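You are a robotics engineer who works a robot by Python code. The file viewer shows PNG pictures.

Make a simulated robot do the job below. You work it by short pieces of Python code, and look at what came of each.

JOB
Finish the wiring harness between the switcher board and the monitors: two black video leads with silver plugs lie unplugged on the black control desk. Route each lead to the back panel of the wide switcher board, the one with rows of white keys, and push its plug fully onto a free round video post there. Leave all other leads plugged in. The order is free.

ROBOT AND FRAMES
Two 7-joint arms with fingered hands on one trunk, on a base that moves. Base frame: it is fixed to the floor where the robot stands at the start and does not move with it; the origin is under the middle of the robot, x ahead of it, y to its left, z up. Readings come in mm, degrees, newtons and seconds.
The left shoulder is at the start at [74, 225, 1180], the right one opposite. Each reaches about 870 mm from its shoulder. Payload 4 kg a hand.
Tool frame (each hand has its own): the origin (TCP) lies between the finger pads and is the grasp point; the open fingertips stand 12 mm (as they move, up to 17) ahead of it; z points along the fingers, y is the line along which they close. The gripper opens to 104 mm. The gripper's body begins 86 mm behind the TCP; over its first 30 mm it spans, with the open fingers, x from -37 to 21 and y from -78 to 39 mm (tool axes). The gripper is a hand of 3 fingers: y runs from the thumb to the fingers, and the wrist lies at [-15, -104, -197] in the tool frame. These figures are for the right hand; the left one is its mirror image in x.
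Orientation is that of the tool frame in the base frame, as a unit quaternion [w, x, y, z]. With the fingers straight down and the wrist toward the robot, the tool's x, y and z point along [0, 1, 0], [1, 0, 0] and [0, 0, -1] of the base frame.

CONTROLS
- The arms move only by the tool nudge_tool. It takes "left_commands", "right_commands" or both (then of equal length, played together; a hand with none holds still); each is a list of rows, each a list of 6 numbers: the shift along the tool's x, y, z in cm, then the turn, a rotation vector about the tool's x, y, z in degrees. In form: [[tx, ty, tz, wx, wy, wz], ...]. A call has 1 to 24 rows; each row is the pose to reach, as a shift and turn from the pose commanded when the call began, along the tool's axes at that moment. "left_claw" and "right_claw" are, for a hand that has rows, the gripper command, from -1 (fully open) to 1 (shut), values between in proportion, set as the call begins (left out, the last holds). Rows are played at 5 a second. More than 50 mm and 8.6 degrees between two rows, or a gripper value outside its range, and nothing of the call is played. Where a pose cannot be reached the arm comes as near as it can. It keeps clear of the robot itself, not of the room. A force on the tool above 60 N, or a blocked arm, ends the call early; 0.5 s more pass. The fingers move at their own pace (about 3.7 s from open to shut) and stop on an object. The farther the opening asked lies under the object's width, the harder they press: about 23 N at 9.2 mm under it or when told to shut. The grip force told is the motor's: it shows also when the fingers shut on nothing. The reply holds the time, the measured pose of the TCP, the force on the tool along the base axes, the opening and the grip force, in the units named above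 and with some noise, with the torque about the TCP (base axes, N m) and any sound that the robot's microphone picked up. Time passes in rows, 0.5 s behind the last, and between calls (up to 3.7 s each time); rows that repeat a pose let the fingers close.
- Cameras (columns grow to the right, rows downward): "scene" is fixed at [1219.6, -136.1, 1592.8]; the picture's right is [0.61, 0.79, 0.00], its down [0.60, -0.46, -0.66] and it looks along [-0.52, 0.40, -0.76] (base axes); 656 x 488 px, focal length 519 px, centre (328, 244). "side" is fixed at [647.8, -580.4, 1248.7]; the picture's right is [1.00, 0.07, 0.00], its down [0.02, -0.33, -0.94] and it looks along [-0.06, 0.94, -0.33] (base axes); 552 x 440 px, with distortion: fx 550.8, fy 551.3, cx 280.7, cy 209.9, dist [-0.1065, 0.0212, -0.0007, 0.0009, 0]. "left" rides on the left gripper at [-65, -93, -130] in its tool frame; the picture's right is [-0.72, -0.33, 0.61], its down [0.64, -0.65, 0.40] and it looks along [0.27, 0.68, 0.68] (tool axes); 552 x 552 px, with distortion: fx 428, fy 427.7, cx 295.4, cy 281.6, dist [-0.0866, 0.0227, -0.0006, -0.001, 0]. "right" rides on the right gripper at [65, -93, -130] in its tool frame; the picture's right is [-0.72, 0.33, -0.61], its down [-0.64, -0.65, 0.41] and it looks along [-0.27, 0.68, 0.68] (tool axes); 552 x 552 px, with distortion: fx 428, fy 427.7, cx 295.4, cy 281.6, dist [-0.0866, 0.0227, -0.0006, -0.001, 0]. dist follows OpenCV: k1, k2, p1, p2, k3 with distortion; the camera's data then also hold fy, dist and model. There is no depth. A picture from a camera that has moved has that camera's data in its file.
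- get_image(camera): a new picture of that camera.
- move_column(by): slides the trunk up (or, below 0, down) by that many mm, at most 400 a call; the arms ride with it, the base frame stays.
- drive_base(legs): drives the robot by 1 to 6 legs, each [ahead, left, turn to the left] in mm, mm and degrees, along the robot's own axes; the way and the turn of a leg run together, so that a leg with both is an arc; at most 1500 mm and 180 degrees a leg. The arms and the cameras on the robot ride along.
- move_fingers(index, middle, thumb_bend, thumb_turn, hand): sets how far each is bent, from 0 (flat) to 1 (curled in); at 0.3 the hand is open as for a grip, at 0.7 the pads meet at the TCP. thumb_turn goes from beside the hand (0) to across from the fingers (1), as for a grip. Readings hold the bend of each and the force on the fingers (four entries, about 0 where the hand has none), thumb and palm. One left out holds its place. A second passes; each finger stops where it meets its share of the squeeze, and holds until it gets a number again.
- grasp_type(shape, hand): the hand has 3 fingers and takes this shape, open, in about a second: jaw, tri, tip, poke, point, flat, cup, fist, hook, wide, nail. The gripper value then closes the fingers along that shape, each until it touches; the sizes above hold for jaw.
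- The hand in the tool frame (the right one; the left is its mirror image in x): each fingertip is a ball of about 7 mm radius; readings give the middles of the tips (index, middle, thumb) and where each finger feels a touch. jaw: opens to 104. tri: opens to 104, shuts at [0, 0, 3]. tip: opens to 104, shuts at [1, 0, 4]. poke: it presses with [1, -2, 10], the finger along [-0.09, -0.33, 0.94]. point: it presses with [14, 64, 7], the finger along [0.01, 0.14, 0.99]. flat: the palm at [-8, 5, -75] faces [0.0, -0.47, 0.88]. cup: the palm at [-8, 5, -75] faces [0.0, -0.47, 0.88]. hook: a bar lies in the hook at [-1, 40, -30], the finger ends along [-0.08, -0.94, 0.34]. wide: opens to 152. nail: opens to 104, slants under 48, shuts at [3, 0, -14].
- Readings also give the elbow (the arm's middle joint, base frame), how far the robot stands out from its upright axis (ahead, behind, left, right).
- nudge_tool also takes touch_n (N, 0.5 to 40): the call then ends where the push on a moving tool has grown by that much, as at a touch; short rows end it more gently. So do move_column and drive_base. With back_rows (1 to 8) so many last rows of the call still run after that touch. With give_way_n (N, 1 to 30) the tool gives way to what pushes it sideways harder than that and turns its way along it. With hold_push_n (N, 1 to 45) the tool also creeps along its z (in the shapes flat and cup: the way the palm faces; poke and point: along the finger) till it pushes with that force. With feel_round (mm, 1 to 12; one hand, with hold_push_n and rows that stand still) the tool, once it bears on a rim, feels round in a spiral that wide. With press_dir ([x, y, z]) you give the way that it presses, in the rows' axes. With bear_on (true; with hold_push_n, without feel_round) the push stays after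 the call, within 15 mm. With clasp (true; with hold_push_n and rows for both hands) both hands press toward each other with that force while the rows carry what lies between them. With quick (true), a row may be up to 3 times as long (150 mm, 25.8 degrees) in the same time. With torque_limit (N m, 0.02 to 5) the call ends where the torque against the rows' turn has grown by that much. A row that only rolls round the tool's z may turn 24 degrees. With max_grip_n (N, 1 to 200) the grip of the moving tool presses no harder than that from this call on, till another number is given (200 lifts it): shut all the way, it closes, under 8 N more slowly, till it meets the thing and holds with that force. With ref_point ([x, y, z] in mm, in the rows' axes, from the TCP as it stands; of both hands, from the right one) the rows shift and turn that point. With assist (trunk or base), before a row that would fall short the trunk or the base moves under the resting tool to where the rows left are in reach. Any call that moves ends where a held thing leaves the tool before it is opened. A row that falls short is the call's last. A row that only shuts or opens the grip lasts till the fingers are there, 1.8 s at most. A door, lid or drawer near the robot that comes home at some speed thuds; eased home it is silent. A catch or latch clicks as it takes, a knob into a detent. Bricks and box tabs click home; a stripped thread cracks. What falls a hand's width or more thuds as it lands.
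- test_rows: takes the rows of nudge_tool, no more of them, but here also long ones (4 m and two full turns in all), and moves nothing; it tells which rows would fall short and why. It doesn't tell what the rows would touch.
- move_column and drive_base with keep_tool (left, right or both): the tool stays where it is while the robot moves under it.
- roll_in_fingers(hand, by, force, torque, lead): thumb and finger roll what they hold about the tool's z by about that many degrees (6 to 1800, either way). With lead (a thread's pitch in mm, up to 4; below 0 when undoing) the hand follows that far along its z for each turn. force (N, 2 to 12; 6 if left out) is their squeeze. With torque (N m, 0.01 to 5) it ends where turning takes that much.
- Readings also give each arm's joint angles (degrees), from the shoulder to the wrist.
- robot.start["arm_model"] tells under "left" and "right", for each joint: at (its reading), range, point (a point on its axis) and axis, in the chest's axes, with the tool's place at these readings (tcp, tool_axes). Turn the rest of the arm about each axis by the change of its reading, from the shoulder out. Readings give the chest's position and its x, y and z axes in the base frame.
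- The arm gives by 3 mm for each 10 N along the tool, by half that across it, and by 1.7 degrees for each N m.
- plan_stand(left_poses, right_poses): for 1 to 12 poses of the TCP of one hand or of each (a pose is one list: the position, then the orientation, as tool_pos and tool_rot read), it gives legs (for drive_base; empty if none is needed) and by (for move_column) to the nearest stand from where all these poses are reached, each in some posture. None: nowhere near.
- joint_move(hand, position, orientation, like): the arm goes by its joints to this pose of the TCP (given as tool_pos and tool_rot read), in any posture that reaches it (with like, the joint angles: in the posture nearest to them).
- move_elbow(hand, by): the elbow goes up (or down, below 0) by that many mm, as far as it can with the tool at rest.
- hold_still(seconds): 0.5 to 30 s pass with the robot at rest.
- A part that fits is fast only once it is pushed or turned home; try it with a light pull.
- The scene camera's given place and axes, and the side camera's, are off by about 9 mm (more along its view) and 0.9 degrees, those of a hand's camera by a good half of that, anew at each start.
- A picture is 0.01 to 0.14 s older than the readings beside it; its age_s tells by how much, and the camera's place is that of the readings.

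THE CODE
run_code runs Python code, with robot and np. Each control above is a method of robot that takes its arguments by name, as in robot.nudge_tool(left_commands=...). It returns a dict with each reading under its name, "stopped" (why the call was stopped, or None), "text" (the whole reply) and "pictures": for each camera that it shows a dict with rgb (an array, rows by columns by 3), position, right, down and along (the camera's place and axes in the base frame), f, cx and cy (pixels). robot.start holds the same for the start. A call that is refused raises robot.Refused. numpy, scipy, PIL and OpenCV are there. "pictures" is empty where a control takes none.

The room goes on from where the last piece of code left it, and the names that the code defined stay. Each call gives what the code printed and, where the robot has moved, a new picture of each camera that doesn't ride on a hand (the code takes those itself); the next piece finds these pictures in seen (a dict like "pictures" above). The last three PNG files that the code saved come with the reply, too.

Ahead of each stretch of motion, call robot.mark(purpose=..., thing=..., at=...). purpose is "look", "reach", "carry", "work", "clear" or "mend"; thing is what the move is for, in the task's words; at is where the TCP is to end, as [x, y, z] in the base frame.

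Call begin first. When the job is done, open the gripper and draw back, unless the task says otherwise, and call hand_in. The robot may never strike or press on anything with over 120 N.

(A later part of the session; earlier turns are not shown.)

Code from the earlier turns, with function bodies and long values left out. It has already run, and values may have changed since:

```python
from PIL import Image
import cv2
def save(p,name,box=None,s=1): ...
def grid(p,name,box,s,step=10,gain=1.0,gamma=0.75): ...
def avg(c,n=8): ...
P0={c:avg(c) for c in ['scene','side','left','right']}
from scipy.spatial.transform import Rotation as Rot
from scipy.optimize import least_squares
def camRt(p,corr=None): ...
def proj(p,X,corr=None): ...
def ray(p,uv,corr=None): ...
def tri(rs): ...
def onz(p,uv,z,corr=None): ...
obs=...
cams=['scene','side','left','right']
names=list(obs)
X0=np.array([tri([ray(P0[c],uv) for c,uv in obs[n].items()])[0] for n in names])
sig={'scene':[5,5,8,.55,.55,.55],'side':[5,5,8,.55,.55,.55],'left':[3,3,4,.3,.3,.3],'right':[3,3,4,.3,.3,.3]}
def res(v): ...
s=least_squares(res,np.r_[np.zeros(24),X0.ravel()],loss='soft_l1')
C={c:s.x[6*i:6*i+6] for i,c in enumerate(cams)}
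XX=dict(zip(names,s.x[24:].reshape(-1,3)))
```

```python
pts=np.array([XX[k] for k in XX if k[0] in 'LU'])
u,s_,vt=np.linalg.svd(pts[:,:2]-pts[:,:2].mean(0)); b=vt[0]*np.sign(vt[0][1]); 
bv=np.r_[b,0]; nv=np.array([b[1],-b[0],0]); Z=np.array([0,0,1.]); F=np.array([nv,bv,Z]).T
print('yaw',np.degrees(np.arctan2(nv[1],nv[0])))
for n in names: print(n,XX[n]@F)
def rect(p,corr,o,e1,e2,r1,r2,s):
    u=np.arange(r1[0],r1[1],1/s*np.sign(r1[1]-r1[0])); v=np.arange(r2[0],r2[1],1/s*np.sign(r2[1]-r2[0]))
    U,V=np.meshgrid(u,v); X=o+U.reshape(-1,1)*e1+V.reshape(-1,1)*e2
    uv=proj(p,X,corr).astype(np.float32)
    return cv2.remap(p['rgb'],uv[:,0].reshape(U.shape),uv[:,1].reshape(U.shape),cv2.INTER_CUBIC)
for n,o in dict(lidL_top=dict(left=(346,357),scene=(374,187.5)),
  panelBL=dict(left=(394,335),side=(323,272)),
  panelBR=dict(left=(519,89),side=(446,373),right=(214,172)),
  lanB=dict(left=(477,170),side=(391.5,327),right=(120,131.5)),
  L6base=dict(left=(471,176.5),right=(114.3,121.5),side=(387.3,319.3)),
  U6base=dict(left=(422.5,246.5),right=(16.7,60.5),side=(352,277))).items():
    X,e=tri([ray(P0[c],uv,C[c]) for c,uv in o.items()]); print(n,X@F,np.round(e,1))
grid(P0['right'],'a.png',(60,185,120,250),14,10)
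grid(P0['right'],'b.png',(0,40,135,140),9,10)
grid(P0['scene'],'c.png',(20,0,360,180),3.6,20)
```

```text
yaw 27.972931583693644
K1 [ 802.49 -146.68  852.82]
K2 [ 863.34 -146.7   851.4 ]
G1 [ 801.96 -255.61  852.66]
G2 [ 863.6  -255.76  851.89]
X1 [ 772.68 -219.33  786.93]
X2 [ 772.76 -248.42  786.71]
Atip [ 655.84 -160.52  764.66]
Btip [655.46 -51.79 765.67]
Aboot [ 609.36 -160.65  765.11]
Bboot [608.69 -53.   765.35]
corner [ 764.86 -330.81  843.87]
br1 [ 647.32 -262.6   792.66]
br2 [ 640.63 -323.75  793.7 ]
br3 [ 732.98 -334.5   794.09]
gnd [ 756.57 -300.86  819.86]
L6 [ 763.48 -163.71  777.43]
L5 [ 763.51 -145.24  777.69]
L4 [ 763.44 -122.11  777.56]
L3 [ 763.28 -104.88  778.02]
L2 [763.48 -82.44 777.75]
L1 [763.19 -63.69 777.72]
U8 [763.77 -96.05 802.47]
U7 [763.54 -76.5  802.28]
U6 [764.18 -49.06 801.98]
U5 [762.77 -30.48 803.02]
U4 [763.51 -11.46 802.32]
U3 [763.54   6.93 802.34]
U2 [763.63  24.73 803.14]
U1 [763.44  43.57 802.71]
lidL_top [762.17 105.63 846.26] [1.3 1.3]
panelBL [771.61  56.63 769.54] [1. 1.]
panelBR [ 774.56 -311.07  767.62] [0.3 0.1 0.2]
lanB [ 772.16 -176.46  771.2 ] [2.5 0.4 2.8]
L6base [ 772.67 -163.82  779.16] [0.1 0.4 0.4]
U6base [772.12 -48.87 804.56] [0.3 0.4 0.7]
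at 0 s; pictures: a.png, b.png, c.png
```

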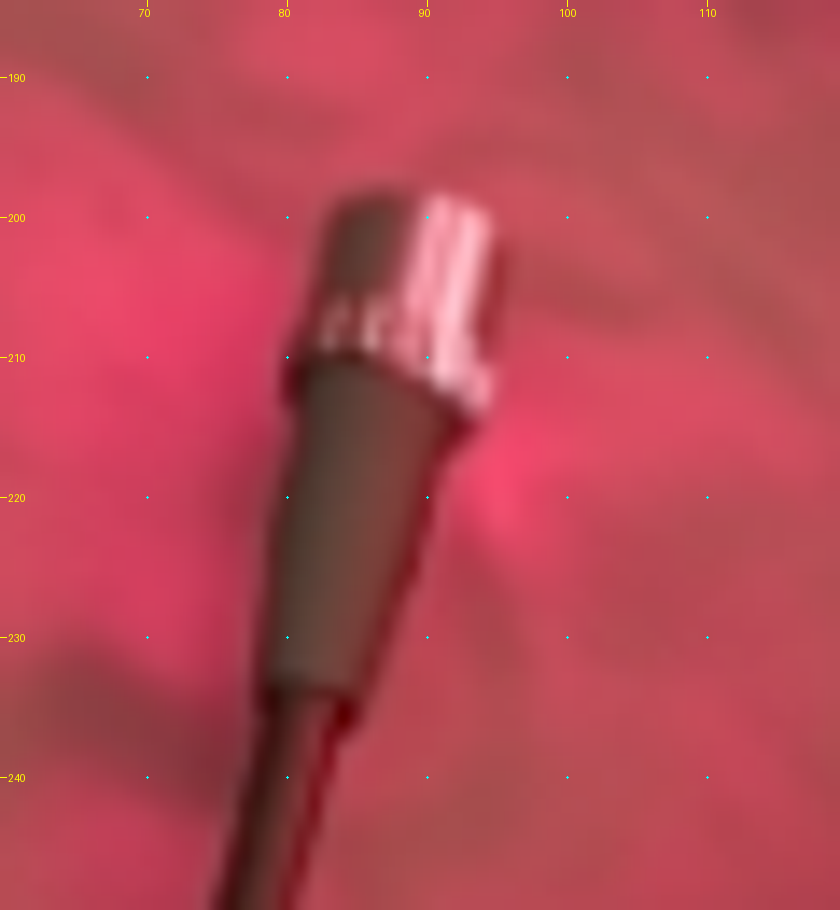

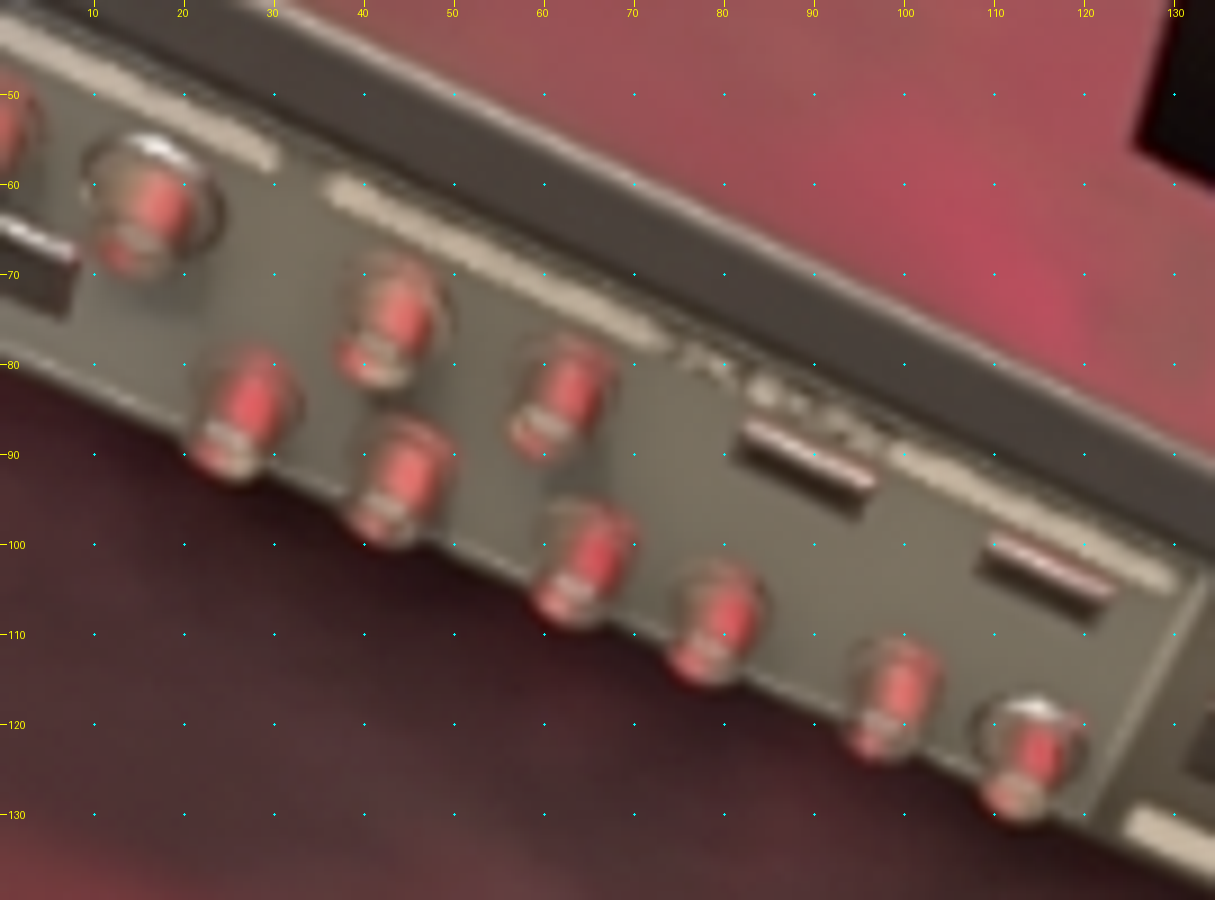

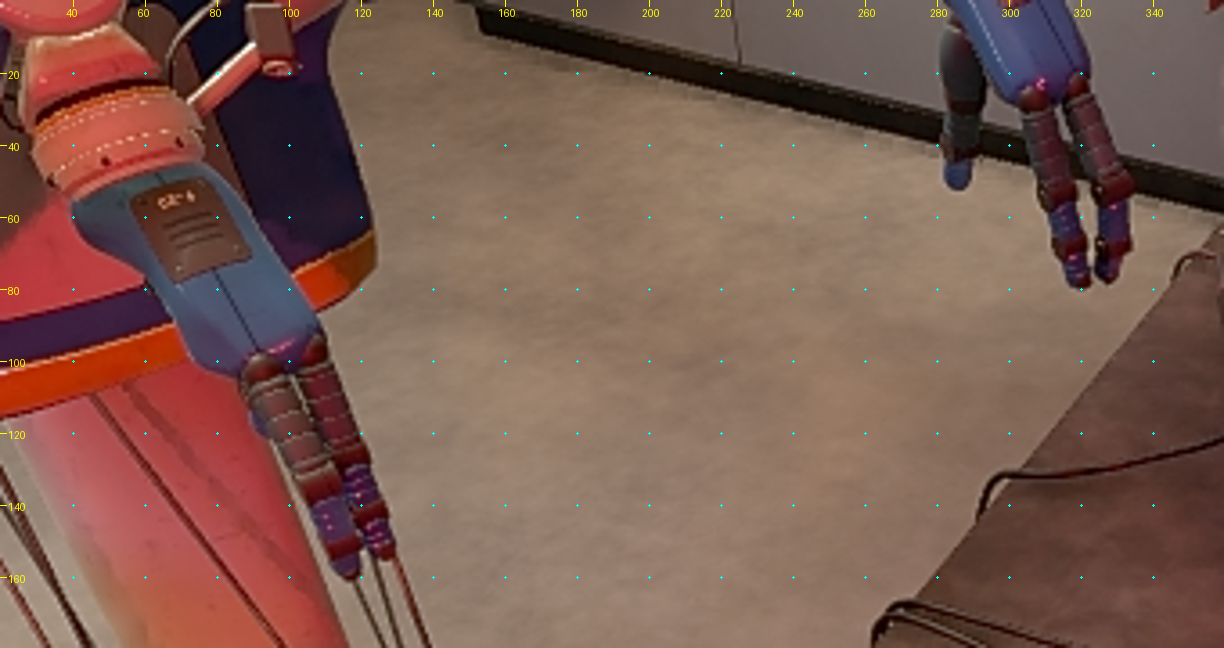

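```python
def q2R(q): return Rot.from_quat([q[1],q[2],q[3],q[0]]).as_matrix()
def R2q(R):
    q=Rot.from_matrix(R).as_quat(); return [float(q[3]),float(q[0]),float(q[1]),float(q[2])]
def Rtool(tau,flip=False):
    t=np.radians(tau); z=np.sin(t)*nv-np.cos(t)*Z; y=bv if flip else -bv
    return np.array([np.cross(y,z),y,z]).T
def W(a,b,z): return F@np.array([a,b,z],float)
def rows_for(p0,R0,poses):
    return [np.r_[R0.T@(p-p0)/10,np.degrees(Rot.from_matrix(R0.T@R).as_rotvec())].tolist() for p,R in poses]
S=robot.start
pL=np.array(S['left_tool_pos']); RL=q2R(S['left_tool_rot'])
for flip in (False,True):
    Rg=Rtool(12,flip)
    T=[W(622,-161,770),W(740,-164,783),W(622,-52,770),W(740,-49,808)]
    r=robot.plan_stand(left_poses=[list(map(float,p))+R2q(Rg) for p in T]); print(r['text'])
    r=robot.test_rows(left_commands=rows_for(pL,RL,[(p,Rg) for p in T])); print(r['text'])
for dz in (0,-40,-80,-120):
    p=dict(P0['right']); p['position']=p['position']+[0,0,dz]
    print(dz,proj(p,np.array([XX['U6'],XX['L6'],XX['Atip'],XX['Btip'],W(720,-49,802)]),C['right']).round().tolist())
```

```text
legs: [[150.0, 0.0, 0.0]]
by: 0.0
every row is in reach
left fingertips at the last pose, as now bent (base frame): [[698.0, 249.0, 806.0], [713.0, 256.0, 808.0], [648.0, 356.0, 808.0]]
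legs: [[150.0, -75.0, 0.0]]
by: -100.0
left hand would fall short: row 2, 3 (row 2: the arm is stretched; short by 69.0 mm and 0.0 degrees; another posture of the arm reaches the last pose; with assist the robot looks for a place from which the rows are in reach)
left fingertips at the last pose, as now bent (base frame): [[654.0, 358.0, 808.0], [639.0, 351.0, 804.0], [703.0, 251.0, 808.0]]
0 [[15.0, 67.0], [112.0, 128.0], [89.0, 200.0], [-19.0, 162.0], [2.0, 93.0]]
-40 [[21.0, 37.0], [123.0, 106.0], [100.0, 180.0], [-15.0, 137.0], [8.0, 64.0]]
-80 [[29.0, 4.0], [136.0, 82.0], [112.0, 158.0], [-10.0, 108.0], [15.0, 31.0]]
-120 [[38.0, -33.0], [150.0, 55.0], [126.0, 133.0], [-4.0, 75.0], [23.0, -7.0]]
at 0 s; pictures: scene, side
```

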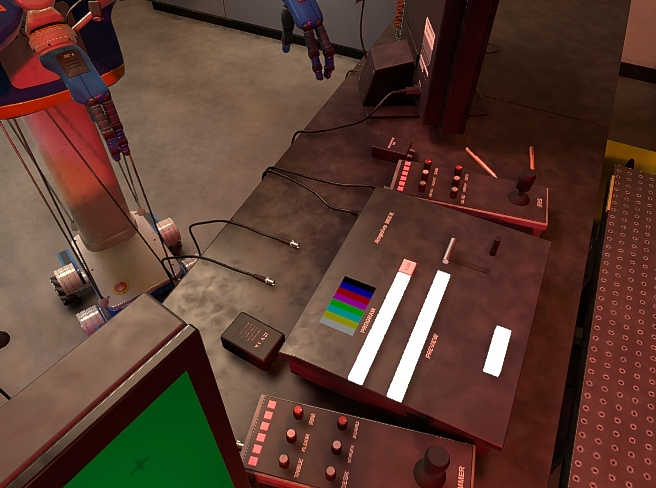

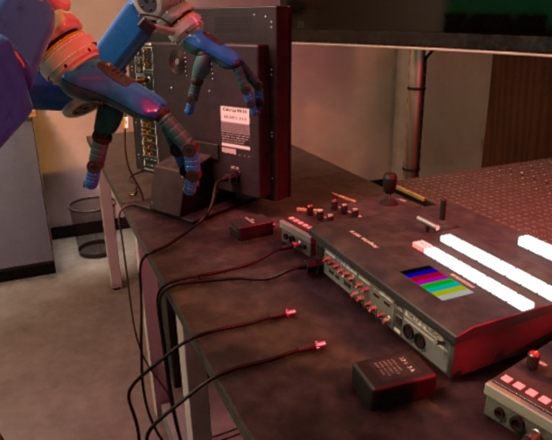

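```python
AM=robot.start['arm_model']
def fk(h,q,r,dchest=np.zeros(3)):
    m=AM[h]; R=np.eye(3); t=np.zeros(3); pts=[]
    for i in range(7):
        p=np.array(m['point'][i]); a=np.array(m['axis'][i]); a/=np.linalg.norm(a)
        pts.append(R@p+t)
        Ri=Rot.from_rotvec(a*np.radians(q[i]-m['at'][i])).as_matrix()
        t=t+R@(p-Ri@p); R=R@Ri
    Cc=np.array(r['chest axes']).T; c=np.array(r['chest position'])+dchest
    return Cc@(R@np.array(m['tcp'])+t)+c, Cc@R@np.array(m['tool_axes']).T, np.array(pts)@Cc.T+c
def ik(h,p,R,q0,r,dchest=np.zeros(3)):
    rg=np.array(AM[h]['range'])
    def f(q):
        pp,RR,_=fk(h,q,r,dchest); return np.r_[pp-p,300*Rot.from_matrix(RR.T@R).as_rotvec(),0.01*(q-q0)]
    s=least_squares(f,q0,bounds=(rg[:,0],rg[:,1])); return s.x,np.linalg.norm(s.fun[:6])
Rg=Rtool(12)
for dc in ([0,0,0],[0,0,-60],[0,0,-120],[60,0,-60]):
    q=np.array(S['left_joint angles']); print(dc)
    for p in T:
        q,e=ik('left',p,Rg,q,S,np.array(dc,float)); pts=fk('left',q,S,np.array(dc,float))[2]
        print('  ',q.round(),round(e,1),'elbow',pts[3].round(),'wrist',pts[5].round())
for n,o in dict(monplug=dict(scene=(415,91),side=(233,175)),label=dict(scene=(428,45),side=(235,128)),monbot=dict(scene=(462,134),side=(290,198)),standtop=dict(scene=(375,68),side=(185,175))).items():
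    X,e=tri([ray(P0[c],uv,C[c]) for c,uv in o.items()]); print(n,X,np.round(e,1))
for uv in [(162,303),(229,219),(262,181),(340,88)]: print('edge',onz(P0['scene'],uv,757,C['scene']))
for h in ['left','right']:
    p=np.array(S[h+'_tool_pos']);R=q2R(S[h+'_tool_rot']); tp=p+np.array(S[h+'_fingertips'])@R.T
    for c in cams: print(h,c,proj(P0[c],tp,C[c]).round(1).tolist())
grid(P0['side'],'a.png',(70,70,280,210),5.5,10)
grid(P0['side'],'b.png',(90,200,340,440),4,20)
```

```text
[0, 0, 0]
   [ 31.  33. -30.  83.  56. -58. -40.] 0.0 elbow [263. 368. 960.] wrist [553. 229. 966.]
   [ 48.  27. -24.  46.  67. -58. -64.] 0.0 elbow [ 341.  318. 1016.] wrist [658. 282. 979.]
   [ 18.  41. -19.  92.  62. -61. -49.] 0.0 elbow [195. 420. 954.] wrist [502. 326. 966.]
   [ 36.  39. -16.  64.  71. -66. -65.] 0.0 elbow [ 283.  395. 1000.] wrist [ 604.  384. 1004.]
[0, 0, -60]
   [ 34.  36. -28.  89.  57. -65. -35.] 0.0 elbow [273. 381. 918.] wrist [553. 229. 966.]
   [ 49.  31. -24.  55.  66. -64. -57.] 0.0 elbow [342. 337. 969.] wrist [658. 282. 979.]
   [ 20.  45. -17.  99.  64. -67. -43.] 0.0 elbow [204. 435. 913.] wrist [502. 326. 966.]
   [ 38.  42. -15.  70.  71. -71. -59.] 0.0 elbow [287. 409. 959.] wrist [ 604.  384. 1004.]
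[0, 0, -120]
   [ 37.  38. -25.  94.  59. -71. -31.] 0.0 elbow [287. 389. 879.] wrist [553. 229. 966.]
   [ 52.  34. -23.  61.  66. -69. -52.] 0.0 elbow [348. 348. 929.] wrist [658. 282. 979.]
   [ 24.  47. -14. 103.  67. -73. -38.] 0.0 elbow [218. 445. 873.] wrist [502. 326. 966.]
   [ 42.  45. -14.  74.  72. -77. -55.] 0.0 elbow [296. 417. 920.] wrist [ 604.  384. 1004.]
[60, 0, -60]
   [ 26.  41. -29. 104.  55. -65. -27.] 0.0 elbow [294. 412. 911.] wrist [553. 229. 966.]
   [ 39.  38. -26.  77.  65. -65. -46.] 0.0 elbow [356. 384. 944.] wrist [658. 282. 979.]
   [ 11.  51. -16. 111.  65. -64. -37.] 0.0 elbow [215. 464. 920.] wrist [502. 326. 966.]
   [ 28.  49. -15.  87.  74. -70. -51.] 0.0 elbow [294. 447. 949.] wrist [ 604.  384. 1004.]
monplug [426.92 751.66 869.46] [0.8 0.8]
label [432.69 766.88 988.53] [1.2 1.2]
monbot [567.63 796.31 797.55] [1.7 1.7]
standtop [307.64 720.17 882.2 ] [4.9 4.9]
edge [560.59 -33.82 757.  ]
edge [438.62 186.64 757.  ]
edge [374.37 314.98 757.  ]
edge [164.06 718.89 757.  ]
left scene [[320.7, 79.6], [327.8, 77.8], [287.0, 52.6]]
left side [[256.4, 115.8], [257.8, 115.1], [191.3, 115.3]]
left left [[278.3, 268.6], [257.2, 289.8], [382.4, 524.4]]
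left right [[-1580.1, -1995.7], [-2186.1, -2684.3], [-681630.9, -510619.3]]
right scene [[126.5, 153.5], [116.4, 158.5], [95.4, 119.5]]
right side [[193.7, 187.1], [191.4, 192.3], [93.2, 186.7]]
right left [[5002.4, -3312.6], [7261.3, -5087.9], [120366053.9, -52411771.4]]
right right [[323.0, 260.7], [347.8, 283.2], [227.0, 514.7]]
at 0 s; pictures: a.png, b.png
```

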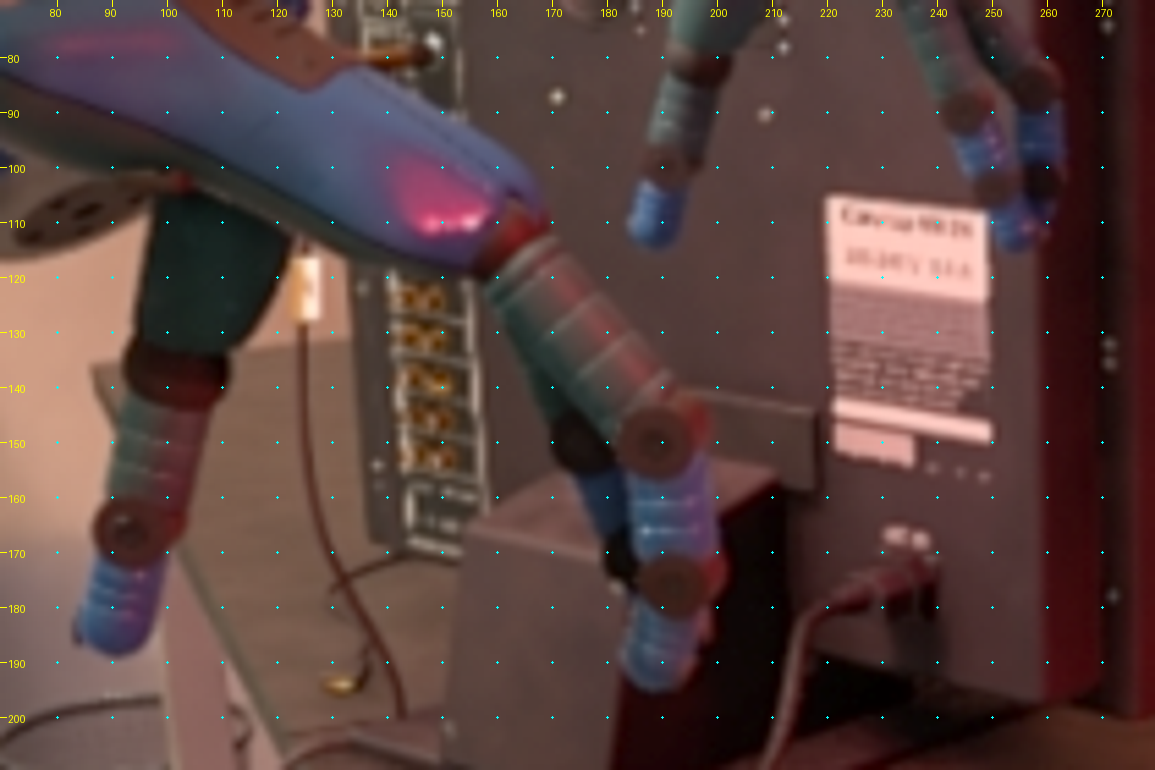

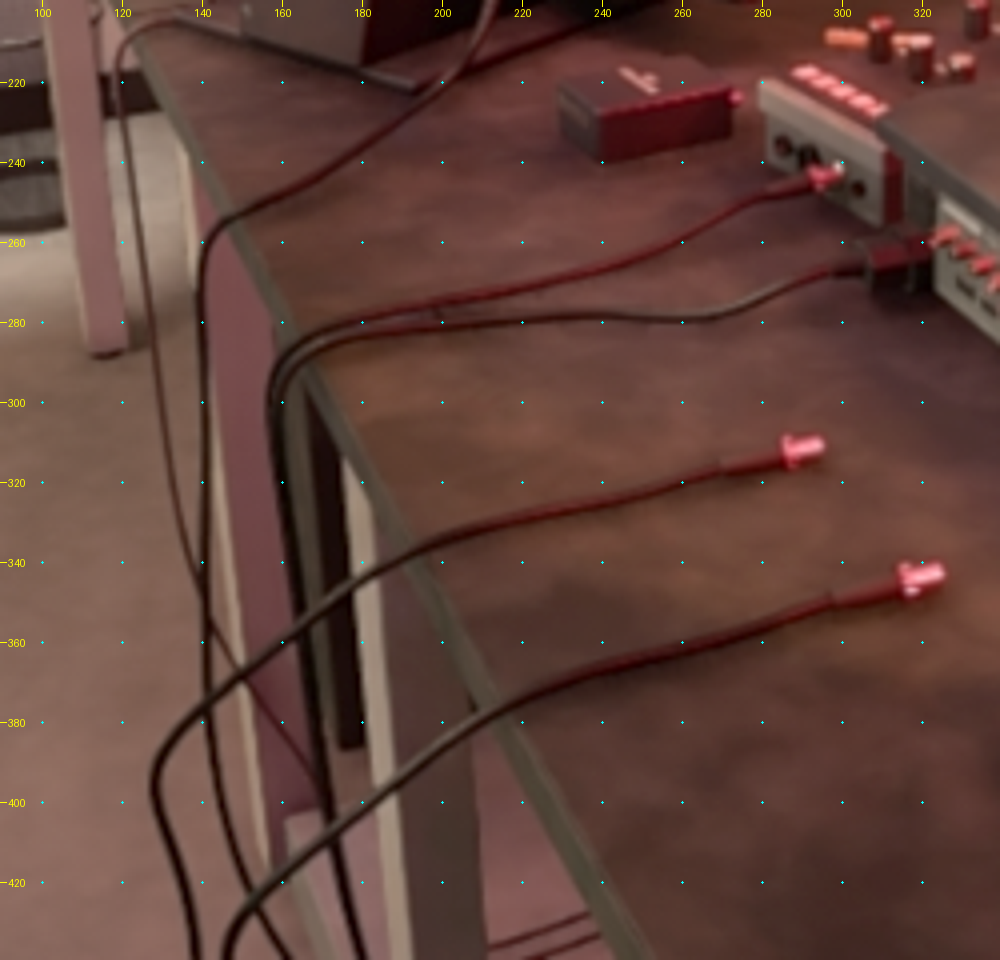

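```python
def tips_world(r,h):
    p=np.array(r[h+'_tool_pos']);R=q2R(r[h+'_tool_rot']); return p+np.array(r[h+'_fingertips'])@R.T
def overlay(p,name,box,s,corr,curves=(),step=10,gamma=0.75,gain=1.0):
    from PIL import ImageDraw
    grid(p,name,box,s,step,gain,gamma); im=Image.open(name); d=ImageDraw.Draw(im)
    for X,col in curves:
        uv=(np.atleast_2d(proj(p,X,corr))-box[:2]+0.5)*s
        for u in uv: d.ellipse([u[0]-0.8,u[1]-0.8,u[0]+0.8,u[1]+0.8],fill=col)
    im.save(name)
def circ(c,ax,r,n=28):
    ax=ax/np.linalg.norm(ax); e=np.cross(ax,[0.01,0.02,1]); e/=np.linalg.norm(e); f=np.cross(ax,e); t=np.linspace(0,2*np.pi,n,endpoint=False)
    return c+r*(np.outer(np.cos(t),e)+np.outer(np.sin(t),f))
def balls(p,r,h,corr): return [(circ(t,t-camRt(p,corr)[1],7),(0,255,0)) for t in tips_world(r,h)]
overlay(P0['left'],'a.png',(200,210,430,552),3.4,None,balls(P0['left'],S,'left',None),20)
overlay(P0['right'],'b.png',(180,210,410,552),3.4,None,balls(P0['right'],S,'right',None),20)
grid(P0['scene'],'c.png',(270,30,345,90),14,10)
```

```text
at 0 s; pictures: a.png, b.png, c.png
```

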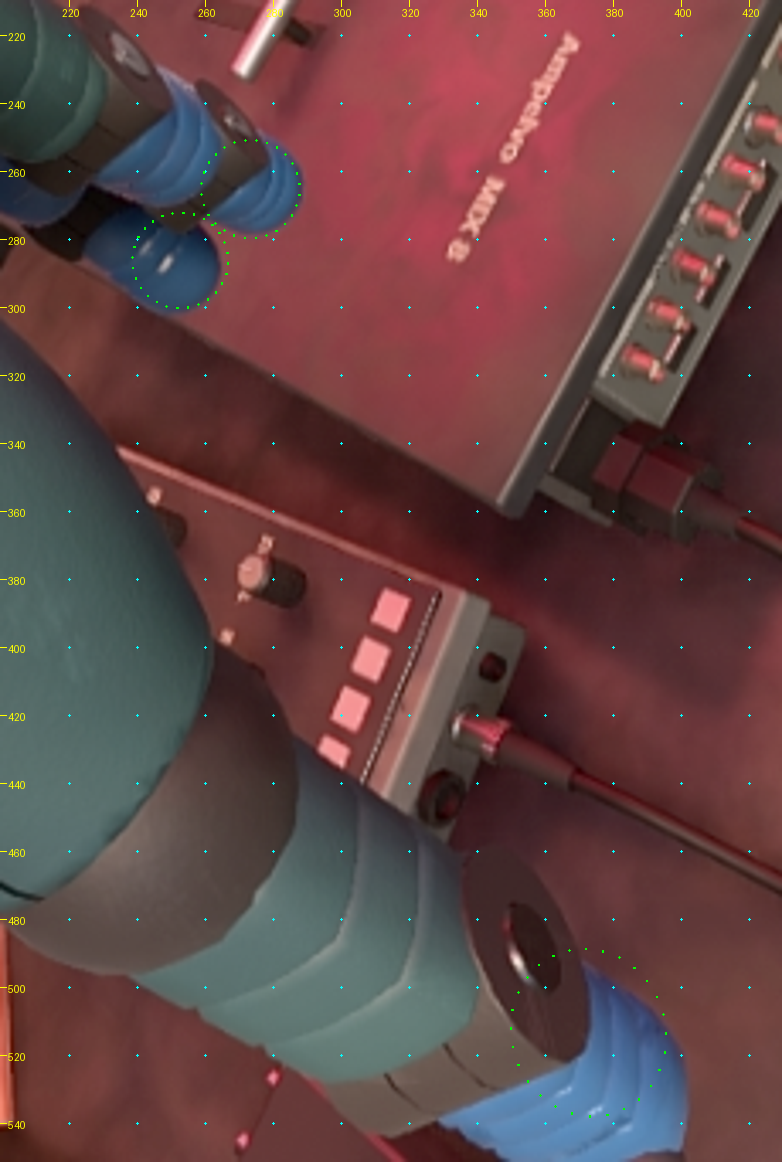

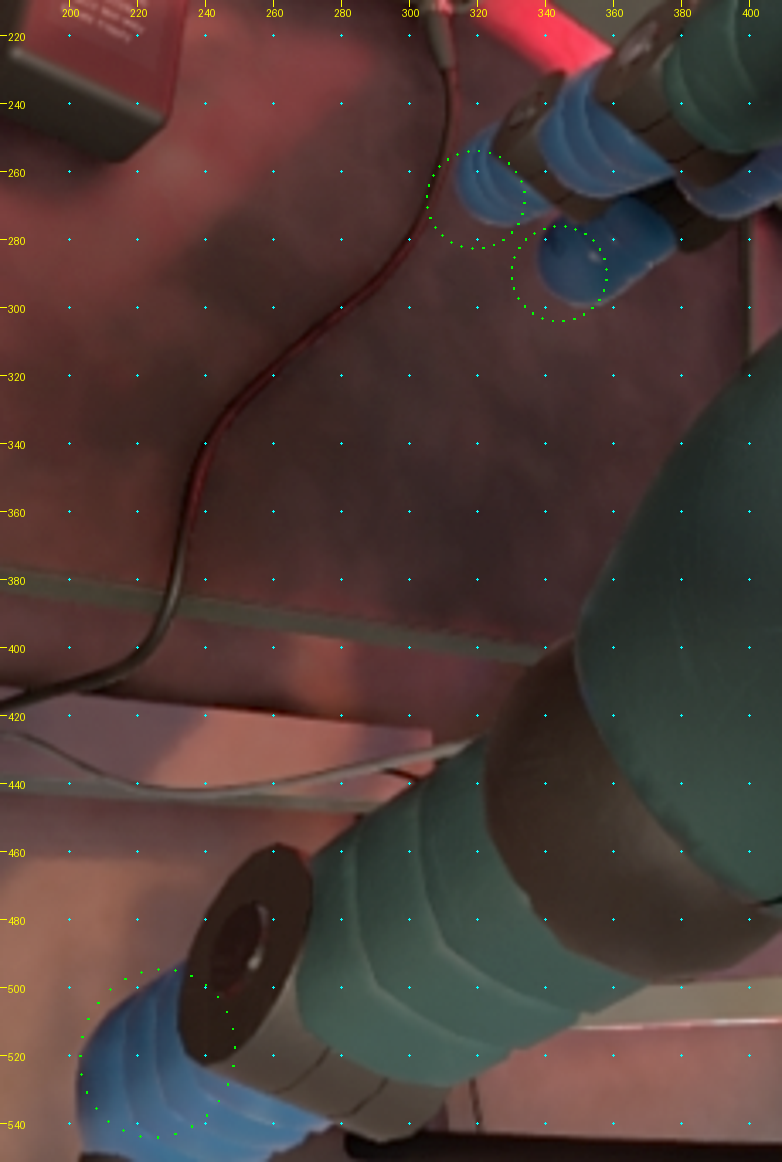

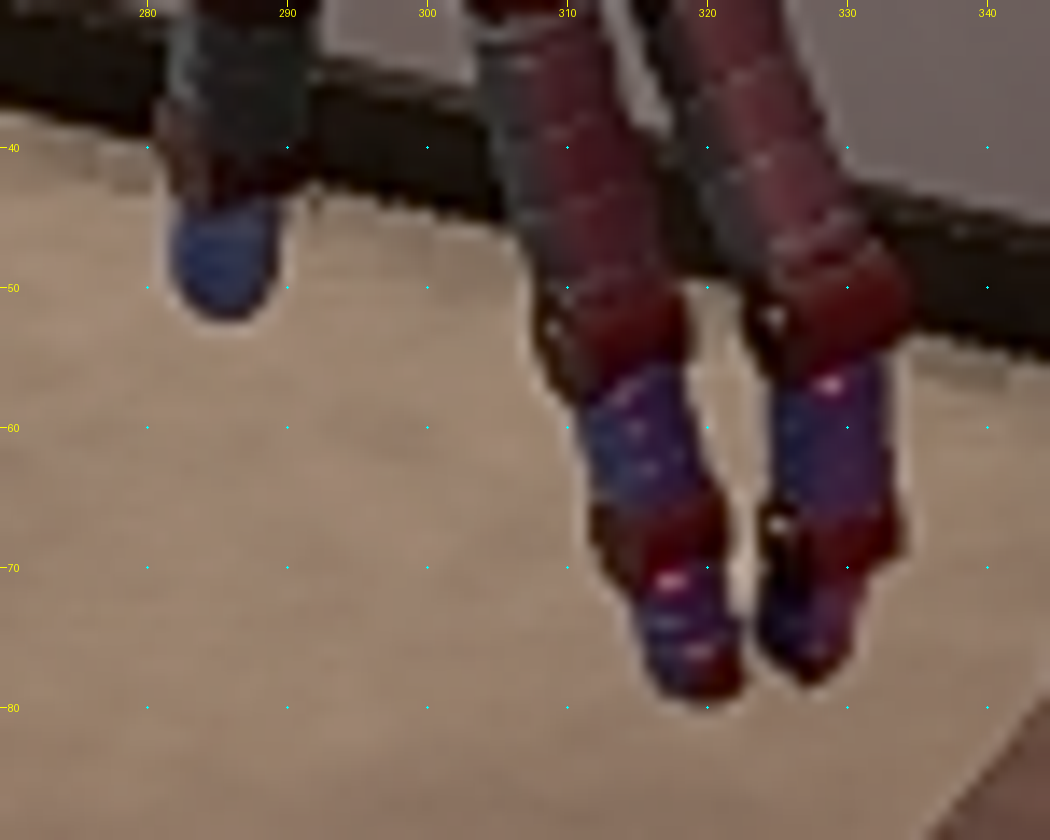

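```python
PIC={c+'0':(c,P0[c]) for c in cams}
OBS=[(n,c+'0',uv,0.5) for n in obs for c,uv in obs[n].items()]
def mean_read(n=6):
    rs=[robot.get_image(camera='side') for i in range(n)]
    r=dict(rs[-1])
    for k in r:
        if k.endswith(('tool_pos','fingertips','_force','torque','opening','forces','angles')) or k=='chest position':
            r[k]=np.mean([x[k] for x in rs],0)
        if k.endswith('tool_rot'):
            r[k]=R2q(Rot.from_matrix([q2R(x[k]) for x in rs]).mean().as_matrix())
    return r
r=robot.get_image(camera='side'); print(r.keys()); print(r['text'])
tl=tips_world(S,'left'); tr=tips_world(S,'right')
KN=[(tl[0],'scene0',(319.2,76.1),.6),(tl[1],'scene0',(327,74.8),.6),(tl[2],'scene0',(285.5,48.7),.6),
    (tr[1],'scene0',(115.5,156.3),1),
    (tl[0],'side0',(253.7,111.2),.6),(tl[2],'side0',(188.5,110.7),.7),(tr[1],'side0',(188.7,189.5),.7),(tr[2],'side0',(90.5,183.2),.8),
    (tl[0],'left0',(273.3,263.7),1.3),(tl[1],'left0',(250.7,287.7),1.3),(tr[0],'right0',(327.8,262),1.3),(tr[1],'right0',(351.7,284.8),1.3)]
def BA(verbose=True):
    global C,XX
    names=sorted({o[0] for o in OBS})
    X0=np.array([XX[n] if n in XX else tri([ray(PIC[k][1],uv,C[PIC[k][0]]) for m,k,uv,s in OBS if m==n])[0] for n in names])
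    ix={n:i for i,n in enumerate(names)}
    G={k:[(ix[m],uv,s) for m,kk,uv,s in OBS if kk==k] for k in PIC}
    def res(v):
        Cc={c:v[6*i:6*i+6] for i,c in enumerate(cams)}; X=v[24:].reshape(-1,3)
        r=[Cc[c]/sig[c] for c in cams]
        for k,g in G.items():
            if g: r.append(((np.atleast_2d(proj(PIC[k][1],X[[x[0] for x in g]],Cc[PIC[k][0]]))-[x[1] for x in g])/np.array([[x[2]] for x in g])).ravel())
        for x,k,uv,s in KN: r.append((proj(PIC[k][1],x,Cc[PIC[k][0]])-uv)/s)
        return np.concatenate(r)
    s=least_squares(res,np.r_[np.concatenate([C[c] for c in cams]),X0.ravel()],loss='soft_l1',f_scale=2)
    C={c:s.x[6*i:6*i+6] for i,c in enumerate(cams)}; XX=dict(zip(names,s.x[24:].reshape(-1,3)))
    print(C)
    for m,k,uv,s_ in OBS:
        e=proj(PIC[k][1],XX[m],C[PIC[k][0]])-uv
        if np.linalg.norm(e)>2.5*s_: print('  big',m,k,e)
    if verbose:
        for x,k,uv,s_ in KN: print(k,proj(PIC[k][1],x,C[PIC[k][0]])-uv,end='; ')
    pts=np.array([XX[k] for k in XX if k[0] in 'LU' and len(k)==2])
    vt=np.linalg.svd(pts[:,:2]-pts[:,:2].mean(0))[2]; b=vt[0]*np.sign(vt[0][1]); print('\nyaw',np.degrees(np.arctan2(-b[0],b[1])))
BA()
for n in XX: print(n,XX[n]@F)
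```

```text
dict_keys(['stopped', 'text', 'taken', 'pictures'])
taken
{'scene': array([ 0.53, -5.8 , -5.08,  0.07,  0.25, -0.59]), 'side': array([-6.95, -2.63,  1.18, -0.42, -0.08,  0.47]), 'left': array([-0.3 ,  0.13,  8.99,  0.12,  0.  , -0.11]), 'right': array([-2.95,  1.53,  8.56, -0.4 , -0.02, -0.54])}
  big Btip side0 [-1.42  0.09]
scene0 [0.22 0.03]; scene0 [-0.54 -0.5 ]; scene0 [0.03 0.41]; scene0 [-0.51 -0.6 ]; side0 [0.46 0.39]; side0 [0.26 0.48]; side0 [ 0.12 -0.52]; side0 [-0.4   0.24]; left0 [-0.43  1.27]; left0 [ 0.61 -0.86]; right0 [-0.71 -0.31]; right0 [ 0.47 -0.05]; 
yaw 27.70472857647902
Aboot [ 611.4  -162.99  759.33]
Atip [ 658.39 -162.89  758.37]
Bboot [611.3  -54.86 758.51]
Btip [658.   -53.71 758.49]
G1 [ 804.26 -257.63  846.83]
G2 [ 866.01 -257.87  845.84]
K1 [ 805.09 -148.62  846.36]
K2 [ 866.15 -148.67  844.72]
L1 [766.09 -65.69 770.33]
L2 [766.25 -84.51 770.53]
L3 [ 765.94 -107.01  771.04]
L4 [ 766.09 -124.29  770.61]
L5 [ 766.1  -147.47  770.9 ]
L6 [ 765.99 -165.98  770.78]
U1 [766.86  41.98 794.38]
U2 [767.02  23.03 794.95]
U3 [766.84   5.15 794.32]
U4 [766.69 -13.3  794.49]
U5 [765.85 -32.38 795.37]
U6 [767.03 -50.94 794.77]
U7 [766.42 -78.47 795.11]
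U8 [766.57 -98.09 795.44]
X1 [ 775.02 -221.6   780.67]
X2 [ 775.02 -250.7   780.65]
br1 [ 649.23 -264.85  787.47]
br2 [ 642.37 -325.96  788.94]
br3 [ 734.88 -336.83  788.84]
corner [ 766.89 -332.85  838.58]
gnd [ 758.65 -302.96  814.34]
at 0 s; pictures: none, as the robot has not moved
```

```python
from scipy.spatial.transform import Slerp
CMD=[pL.copy(),RL.copy()]
def path(p0,R0,p1,R1,n,ease=True,via=None):
    sl=Slerp([0,1],Rot.from_matrix([R0,R1])); out=[]
    for i in range(1,n+1):
        t=i/n; t=(3*t*t-2*t**3) if ease else t
        p=p0+(p1-p0)*t if via is None else (1-t)**2*p0+2*t*(1-t)*via+t*t*p1
        out.append((p,sl(min(t,1)).as_matrix()))
    return out
def show(r):
    R=q2R(r['left_tool_rot'])
    print('t',r['time_s'],'stopped',r['stopped'],'| abz',np.array(r['left_tool_pos'])@F,'cmd',CMD[0]@F,'rot err',np.degrees(Rot.from_matrix(R@Rtool(12).T).as_rotvec())@F)
    print('  F',np.array(r['left_force'])@F,'T',np.array(r['left_ft_torque'])@F,'open',r['left_opening'],'grip',r['left_grip_force'],'ff',r['left_finger forces'],'tips',r['left_fingertips'])
    print('  ',{k:v for k,v in r.items() if k not in S})
def go(poses,**kw):
    global last
    last=robot.nudge_tool(left_commands=rows_for(CMD[0],CMD[1],poses),**kw)
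    CMD[0],CMD[1]=poses[-1][0].copy(),poses[-1][1].copy()
    show(last); return last
Rg=Rtool(12)
p1=W(623,-163,850)
robot.mark(purpose='reach',thing='plug of the first black video lead',at=W(623,-163,765).tolist())
r=go(path(CMD[0],CMD[1],p1,Rg,15,via=W(620,-120,1000)),left_claw=0.35)
print(r['text']); print(r['pictures'].keys())
r1=r; P1={c:avg(c,5) for c in cams}
def plugmodel(tip,d,col=(0,255,0)):
    return [(circ(tip-d*s,d,rad),col) for s,rad in [(0,7.1),(17.5,7.6),(46.5,4.2)]]
for c,nm in [('left','a.png'),('right','b.png')]:
    overlay(P1[c],nm,(0,0,552,552),2,C[c],balls(P1[c],r,'left',C[c])+plugmodel(XX['Atip'],nv)+plugmodel(XX['Btip'],nv),40)
```

```text
t 4.1 stopped None | abz [ 621.71 -162.5   851.7 ] cmd [ 623. -163.  850.] rot err [0.2  0.   0.09]
  F [-0.76  0.06  0.5 ] T [ 0.05 -0.01  0.01] open 34.2 grip 0.1 ff [0.0, 0.1, 0.0, 0.0, 0.0, 0.0] tips [[-6.2, 24.0, 3.9], [11.2, 23.8, 4.4], [0.0, -25.1, 2.9]]
   {"left joints allow a turn about the tool's z of": [150.0, -160.0]}
time_s: 4.1
left_tool_pos: [625.3, 148.1, 851.7]
left_tool_rot: [-0.027, 0.965, 0.241, 0.101]
left_force: [-0.7, -0.3, 0.5]
left_ft_torque: [0.05, 0.01, 0.01]
left_opening: 34.2
left_grip_force: 0.1
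left_shape: jaw
left_bend: [0.57, 0.57, 0.57, 1.0]
left_finger forces: [0.0, 0.1, 0.0, 0.0, 0.0, 0.0]
left_fingertips: [[-6.2, 24.0, 3.9], [11.2, 23.8, 4.4], [0.0, -25.1, 2.9]]
left_joint angles: [39.0, 43.6, -36.2, 92.5, 63.0, -60.7, -28.0]
left_elbow: [286.2, 408.0, 1018.1]
right_tool_pos: [441.6, 3.6, 1070.0]
right_tool_rot: [0.0, 0.707, 0.707, -0.001]
right_force: [-0.6, -0.4, -0.3]
right_ft_torque: [0.03, -0.01, -0.04]
right_opening: 103.7
right_grip_force: 0.2
right_shape: jaw
right_bend: [0.3, 0.3, 0.3, 0.97]
right_finger forces: [0.1, 0.1, 0.0, 0.0, 0.0, 0.0]
right_fingertips: [[6.2, 57.9, 2.8], [-11.4, 59.2, 3.5], [-0.2, -59.3, 1.8]]
right_joint angles: [78.6, 36.7, -53.3, 129.0, 58.4, -113.0, 94.0]
right_elbow: [396.1, -313.0, 1180.2]
left joints allow a turn about the tool's z of: [150.0, -160.0]
trunk travel left (down, up): [-594.0, 346.0]
robot x, y, heading: [-1.7, 0.6, 0.1]
stands out: [666.0, 323.0, 490.0, 382.0]
chest position: [3.1, 1.3, 1179.3]
chest axes: [[1.0, 0.0, -0.0028], [0.0, 1.0, -0.0007], [0.0028, 0.0007, 1.0]]
dict_keys([])
at 4 s; pictures: scene, side, a.png, b.png
```

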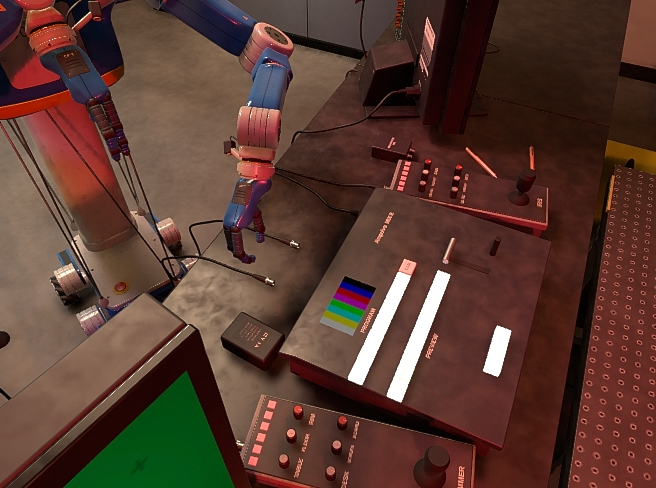

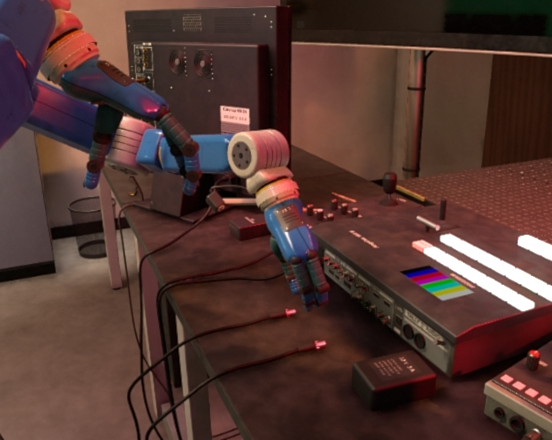

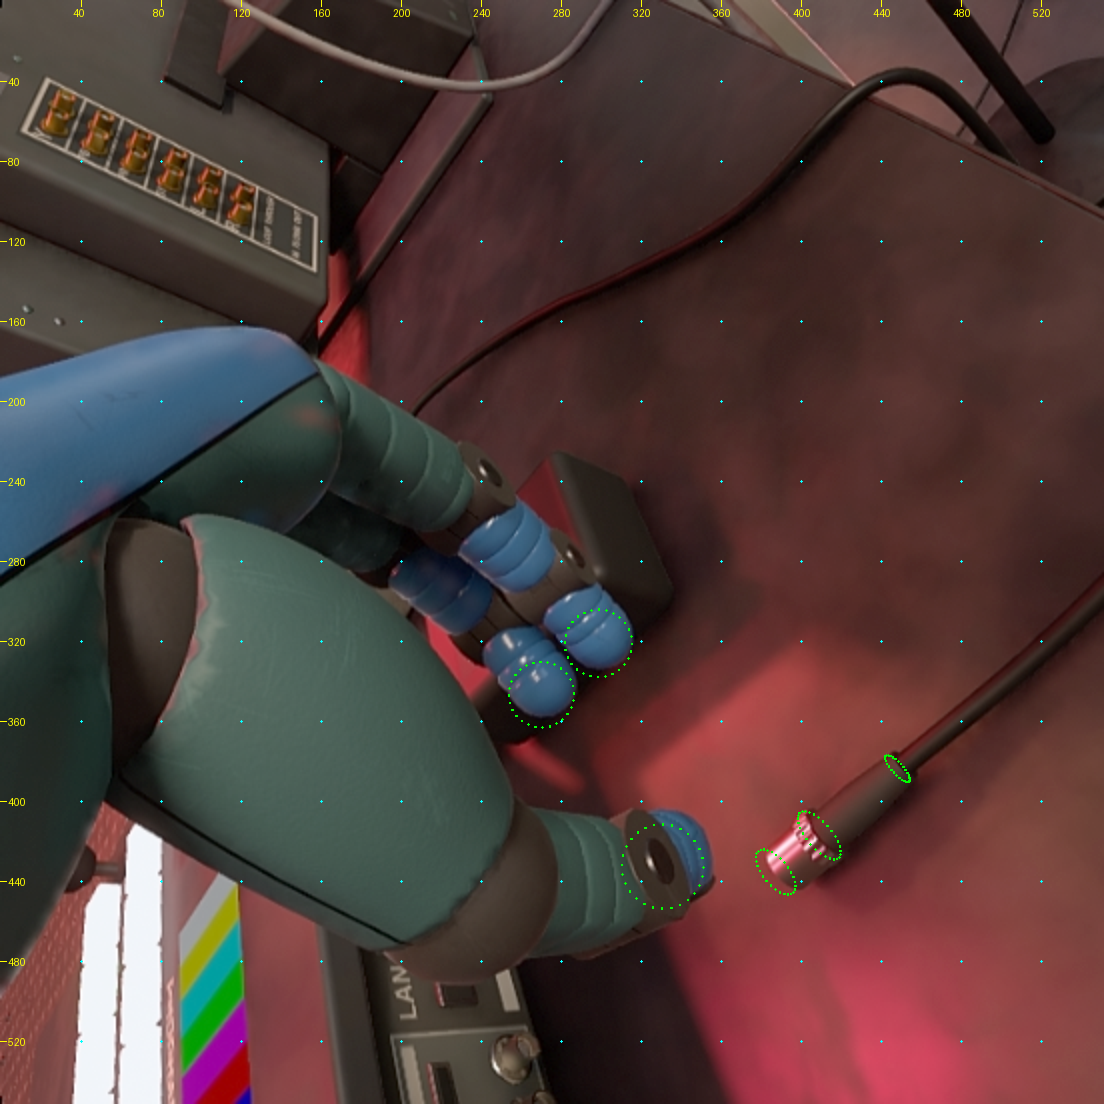

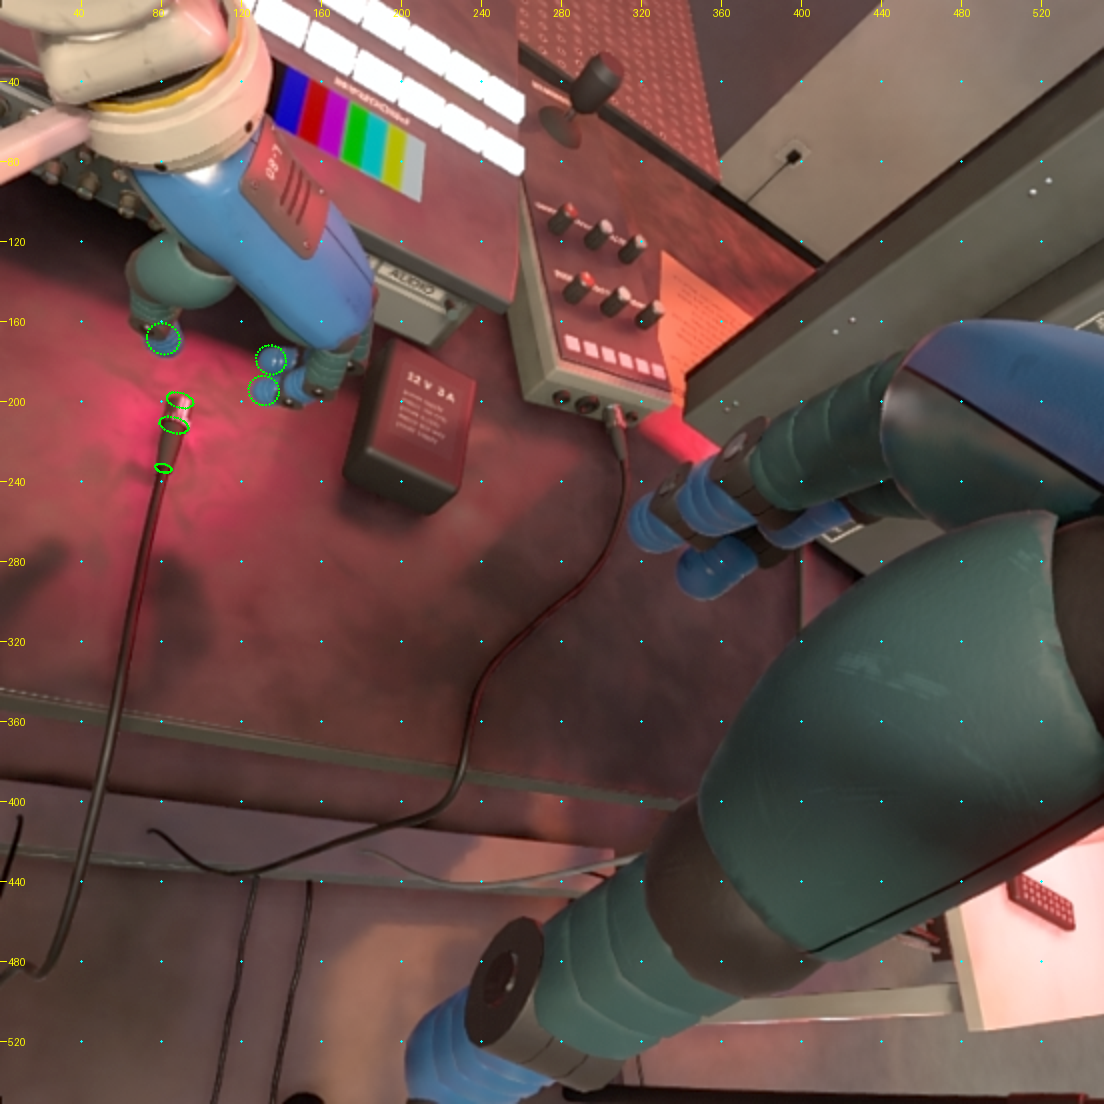

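```python
def postmodel(t,col=(0,255,0)): return [(circ(t,nv,4.8),col),(circ(t+9*nv,nv,8.5),(255,255,0))]
overlay(P1['left'],'a.png',(180,480,290,552),10,C['left'],postmodel(XX['L6']),10,0.6,1.3)
overlay(P1['left'],'b.png',(365,360,475,460),10,C['left'],plugmodel(XX['Atip'],nv),10,0.7,1.3)
overlay(P1['scene'],'c1.png',(220,220,290,295),8,C['scene'],balls(P1['scene'],r,'left',C['scene'])+plugmodel(XX['Atip'],nv),10)
overlay(P1['side'],'c2.png',(275,280,345,355),8,C['side'],balls(P1['side'],r,'left',C['side'])+plugmodel(XX['Atip'],nv),10)
def cat(names,out):
    ims=[Image.open(n) for n in names]; im=Image.new('RGB',(sum(i.width for i in ims),max(i.height for i in ims))); x=0
    for i in ims: im.paste(i,(x,0)); x+=i.width
    import os
    for n in names: os.remove(n)
    im.save(out)
cat(['c1.png','c2.png'],'c.png')
```

```text
at 4 s; pictures: a.png, b.png, c.png
```

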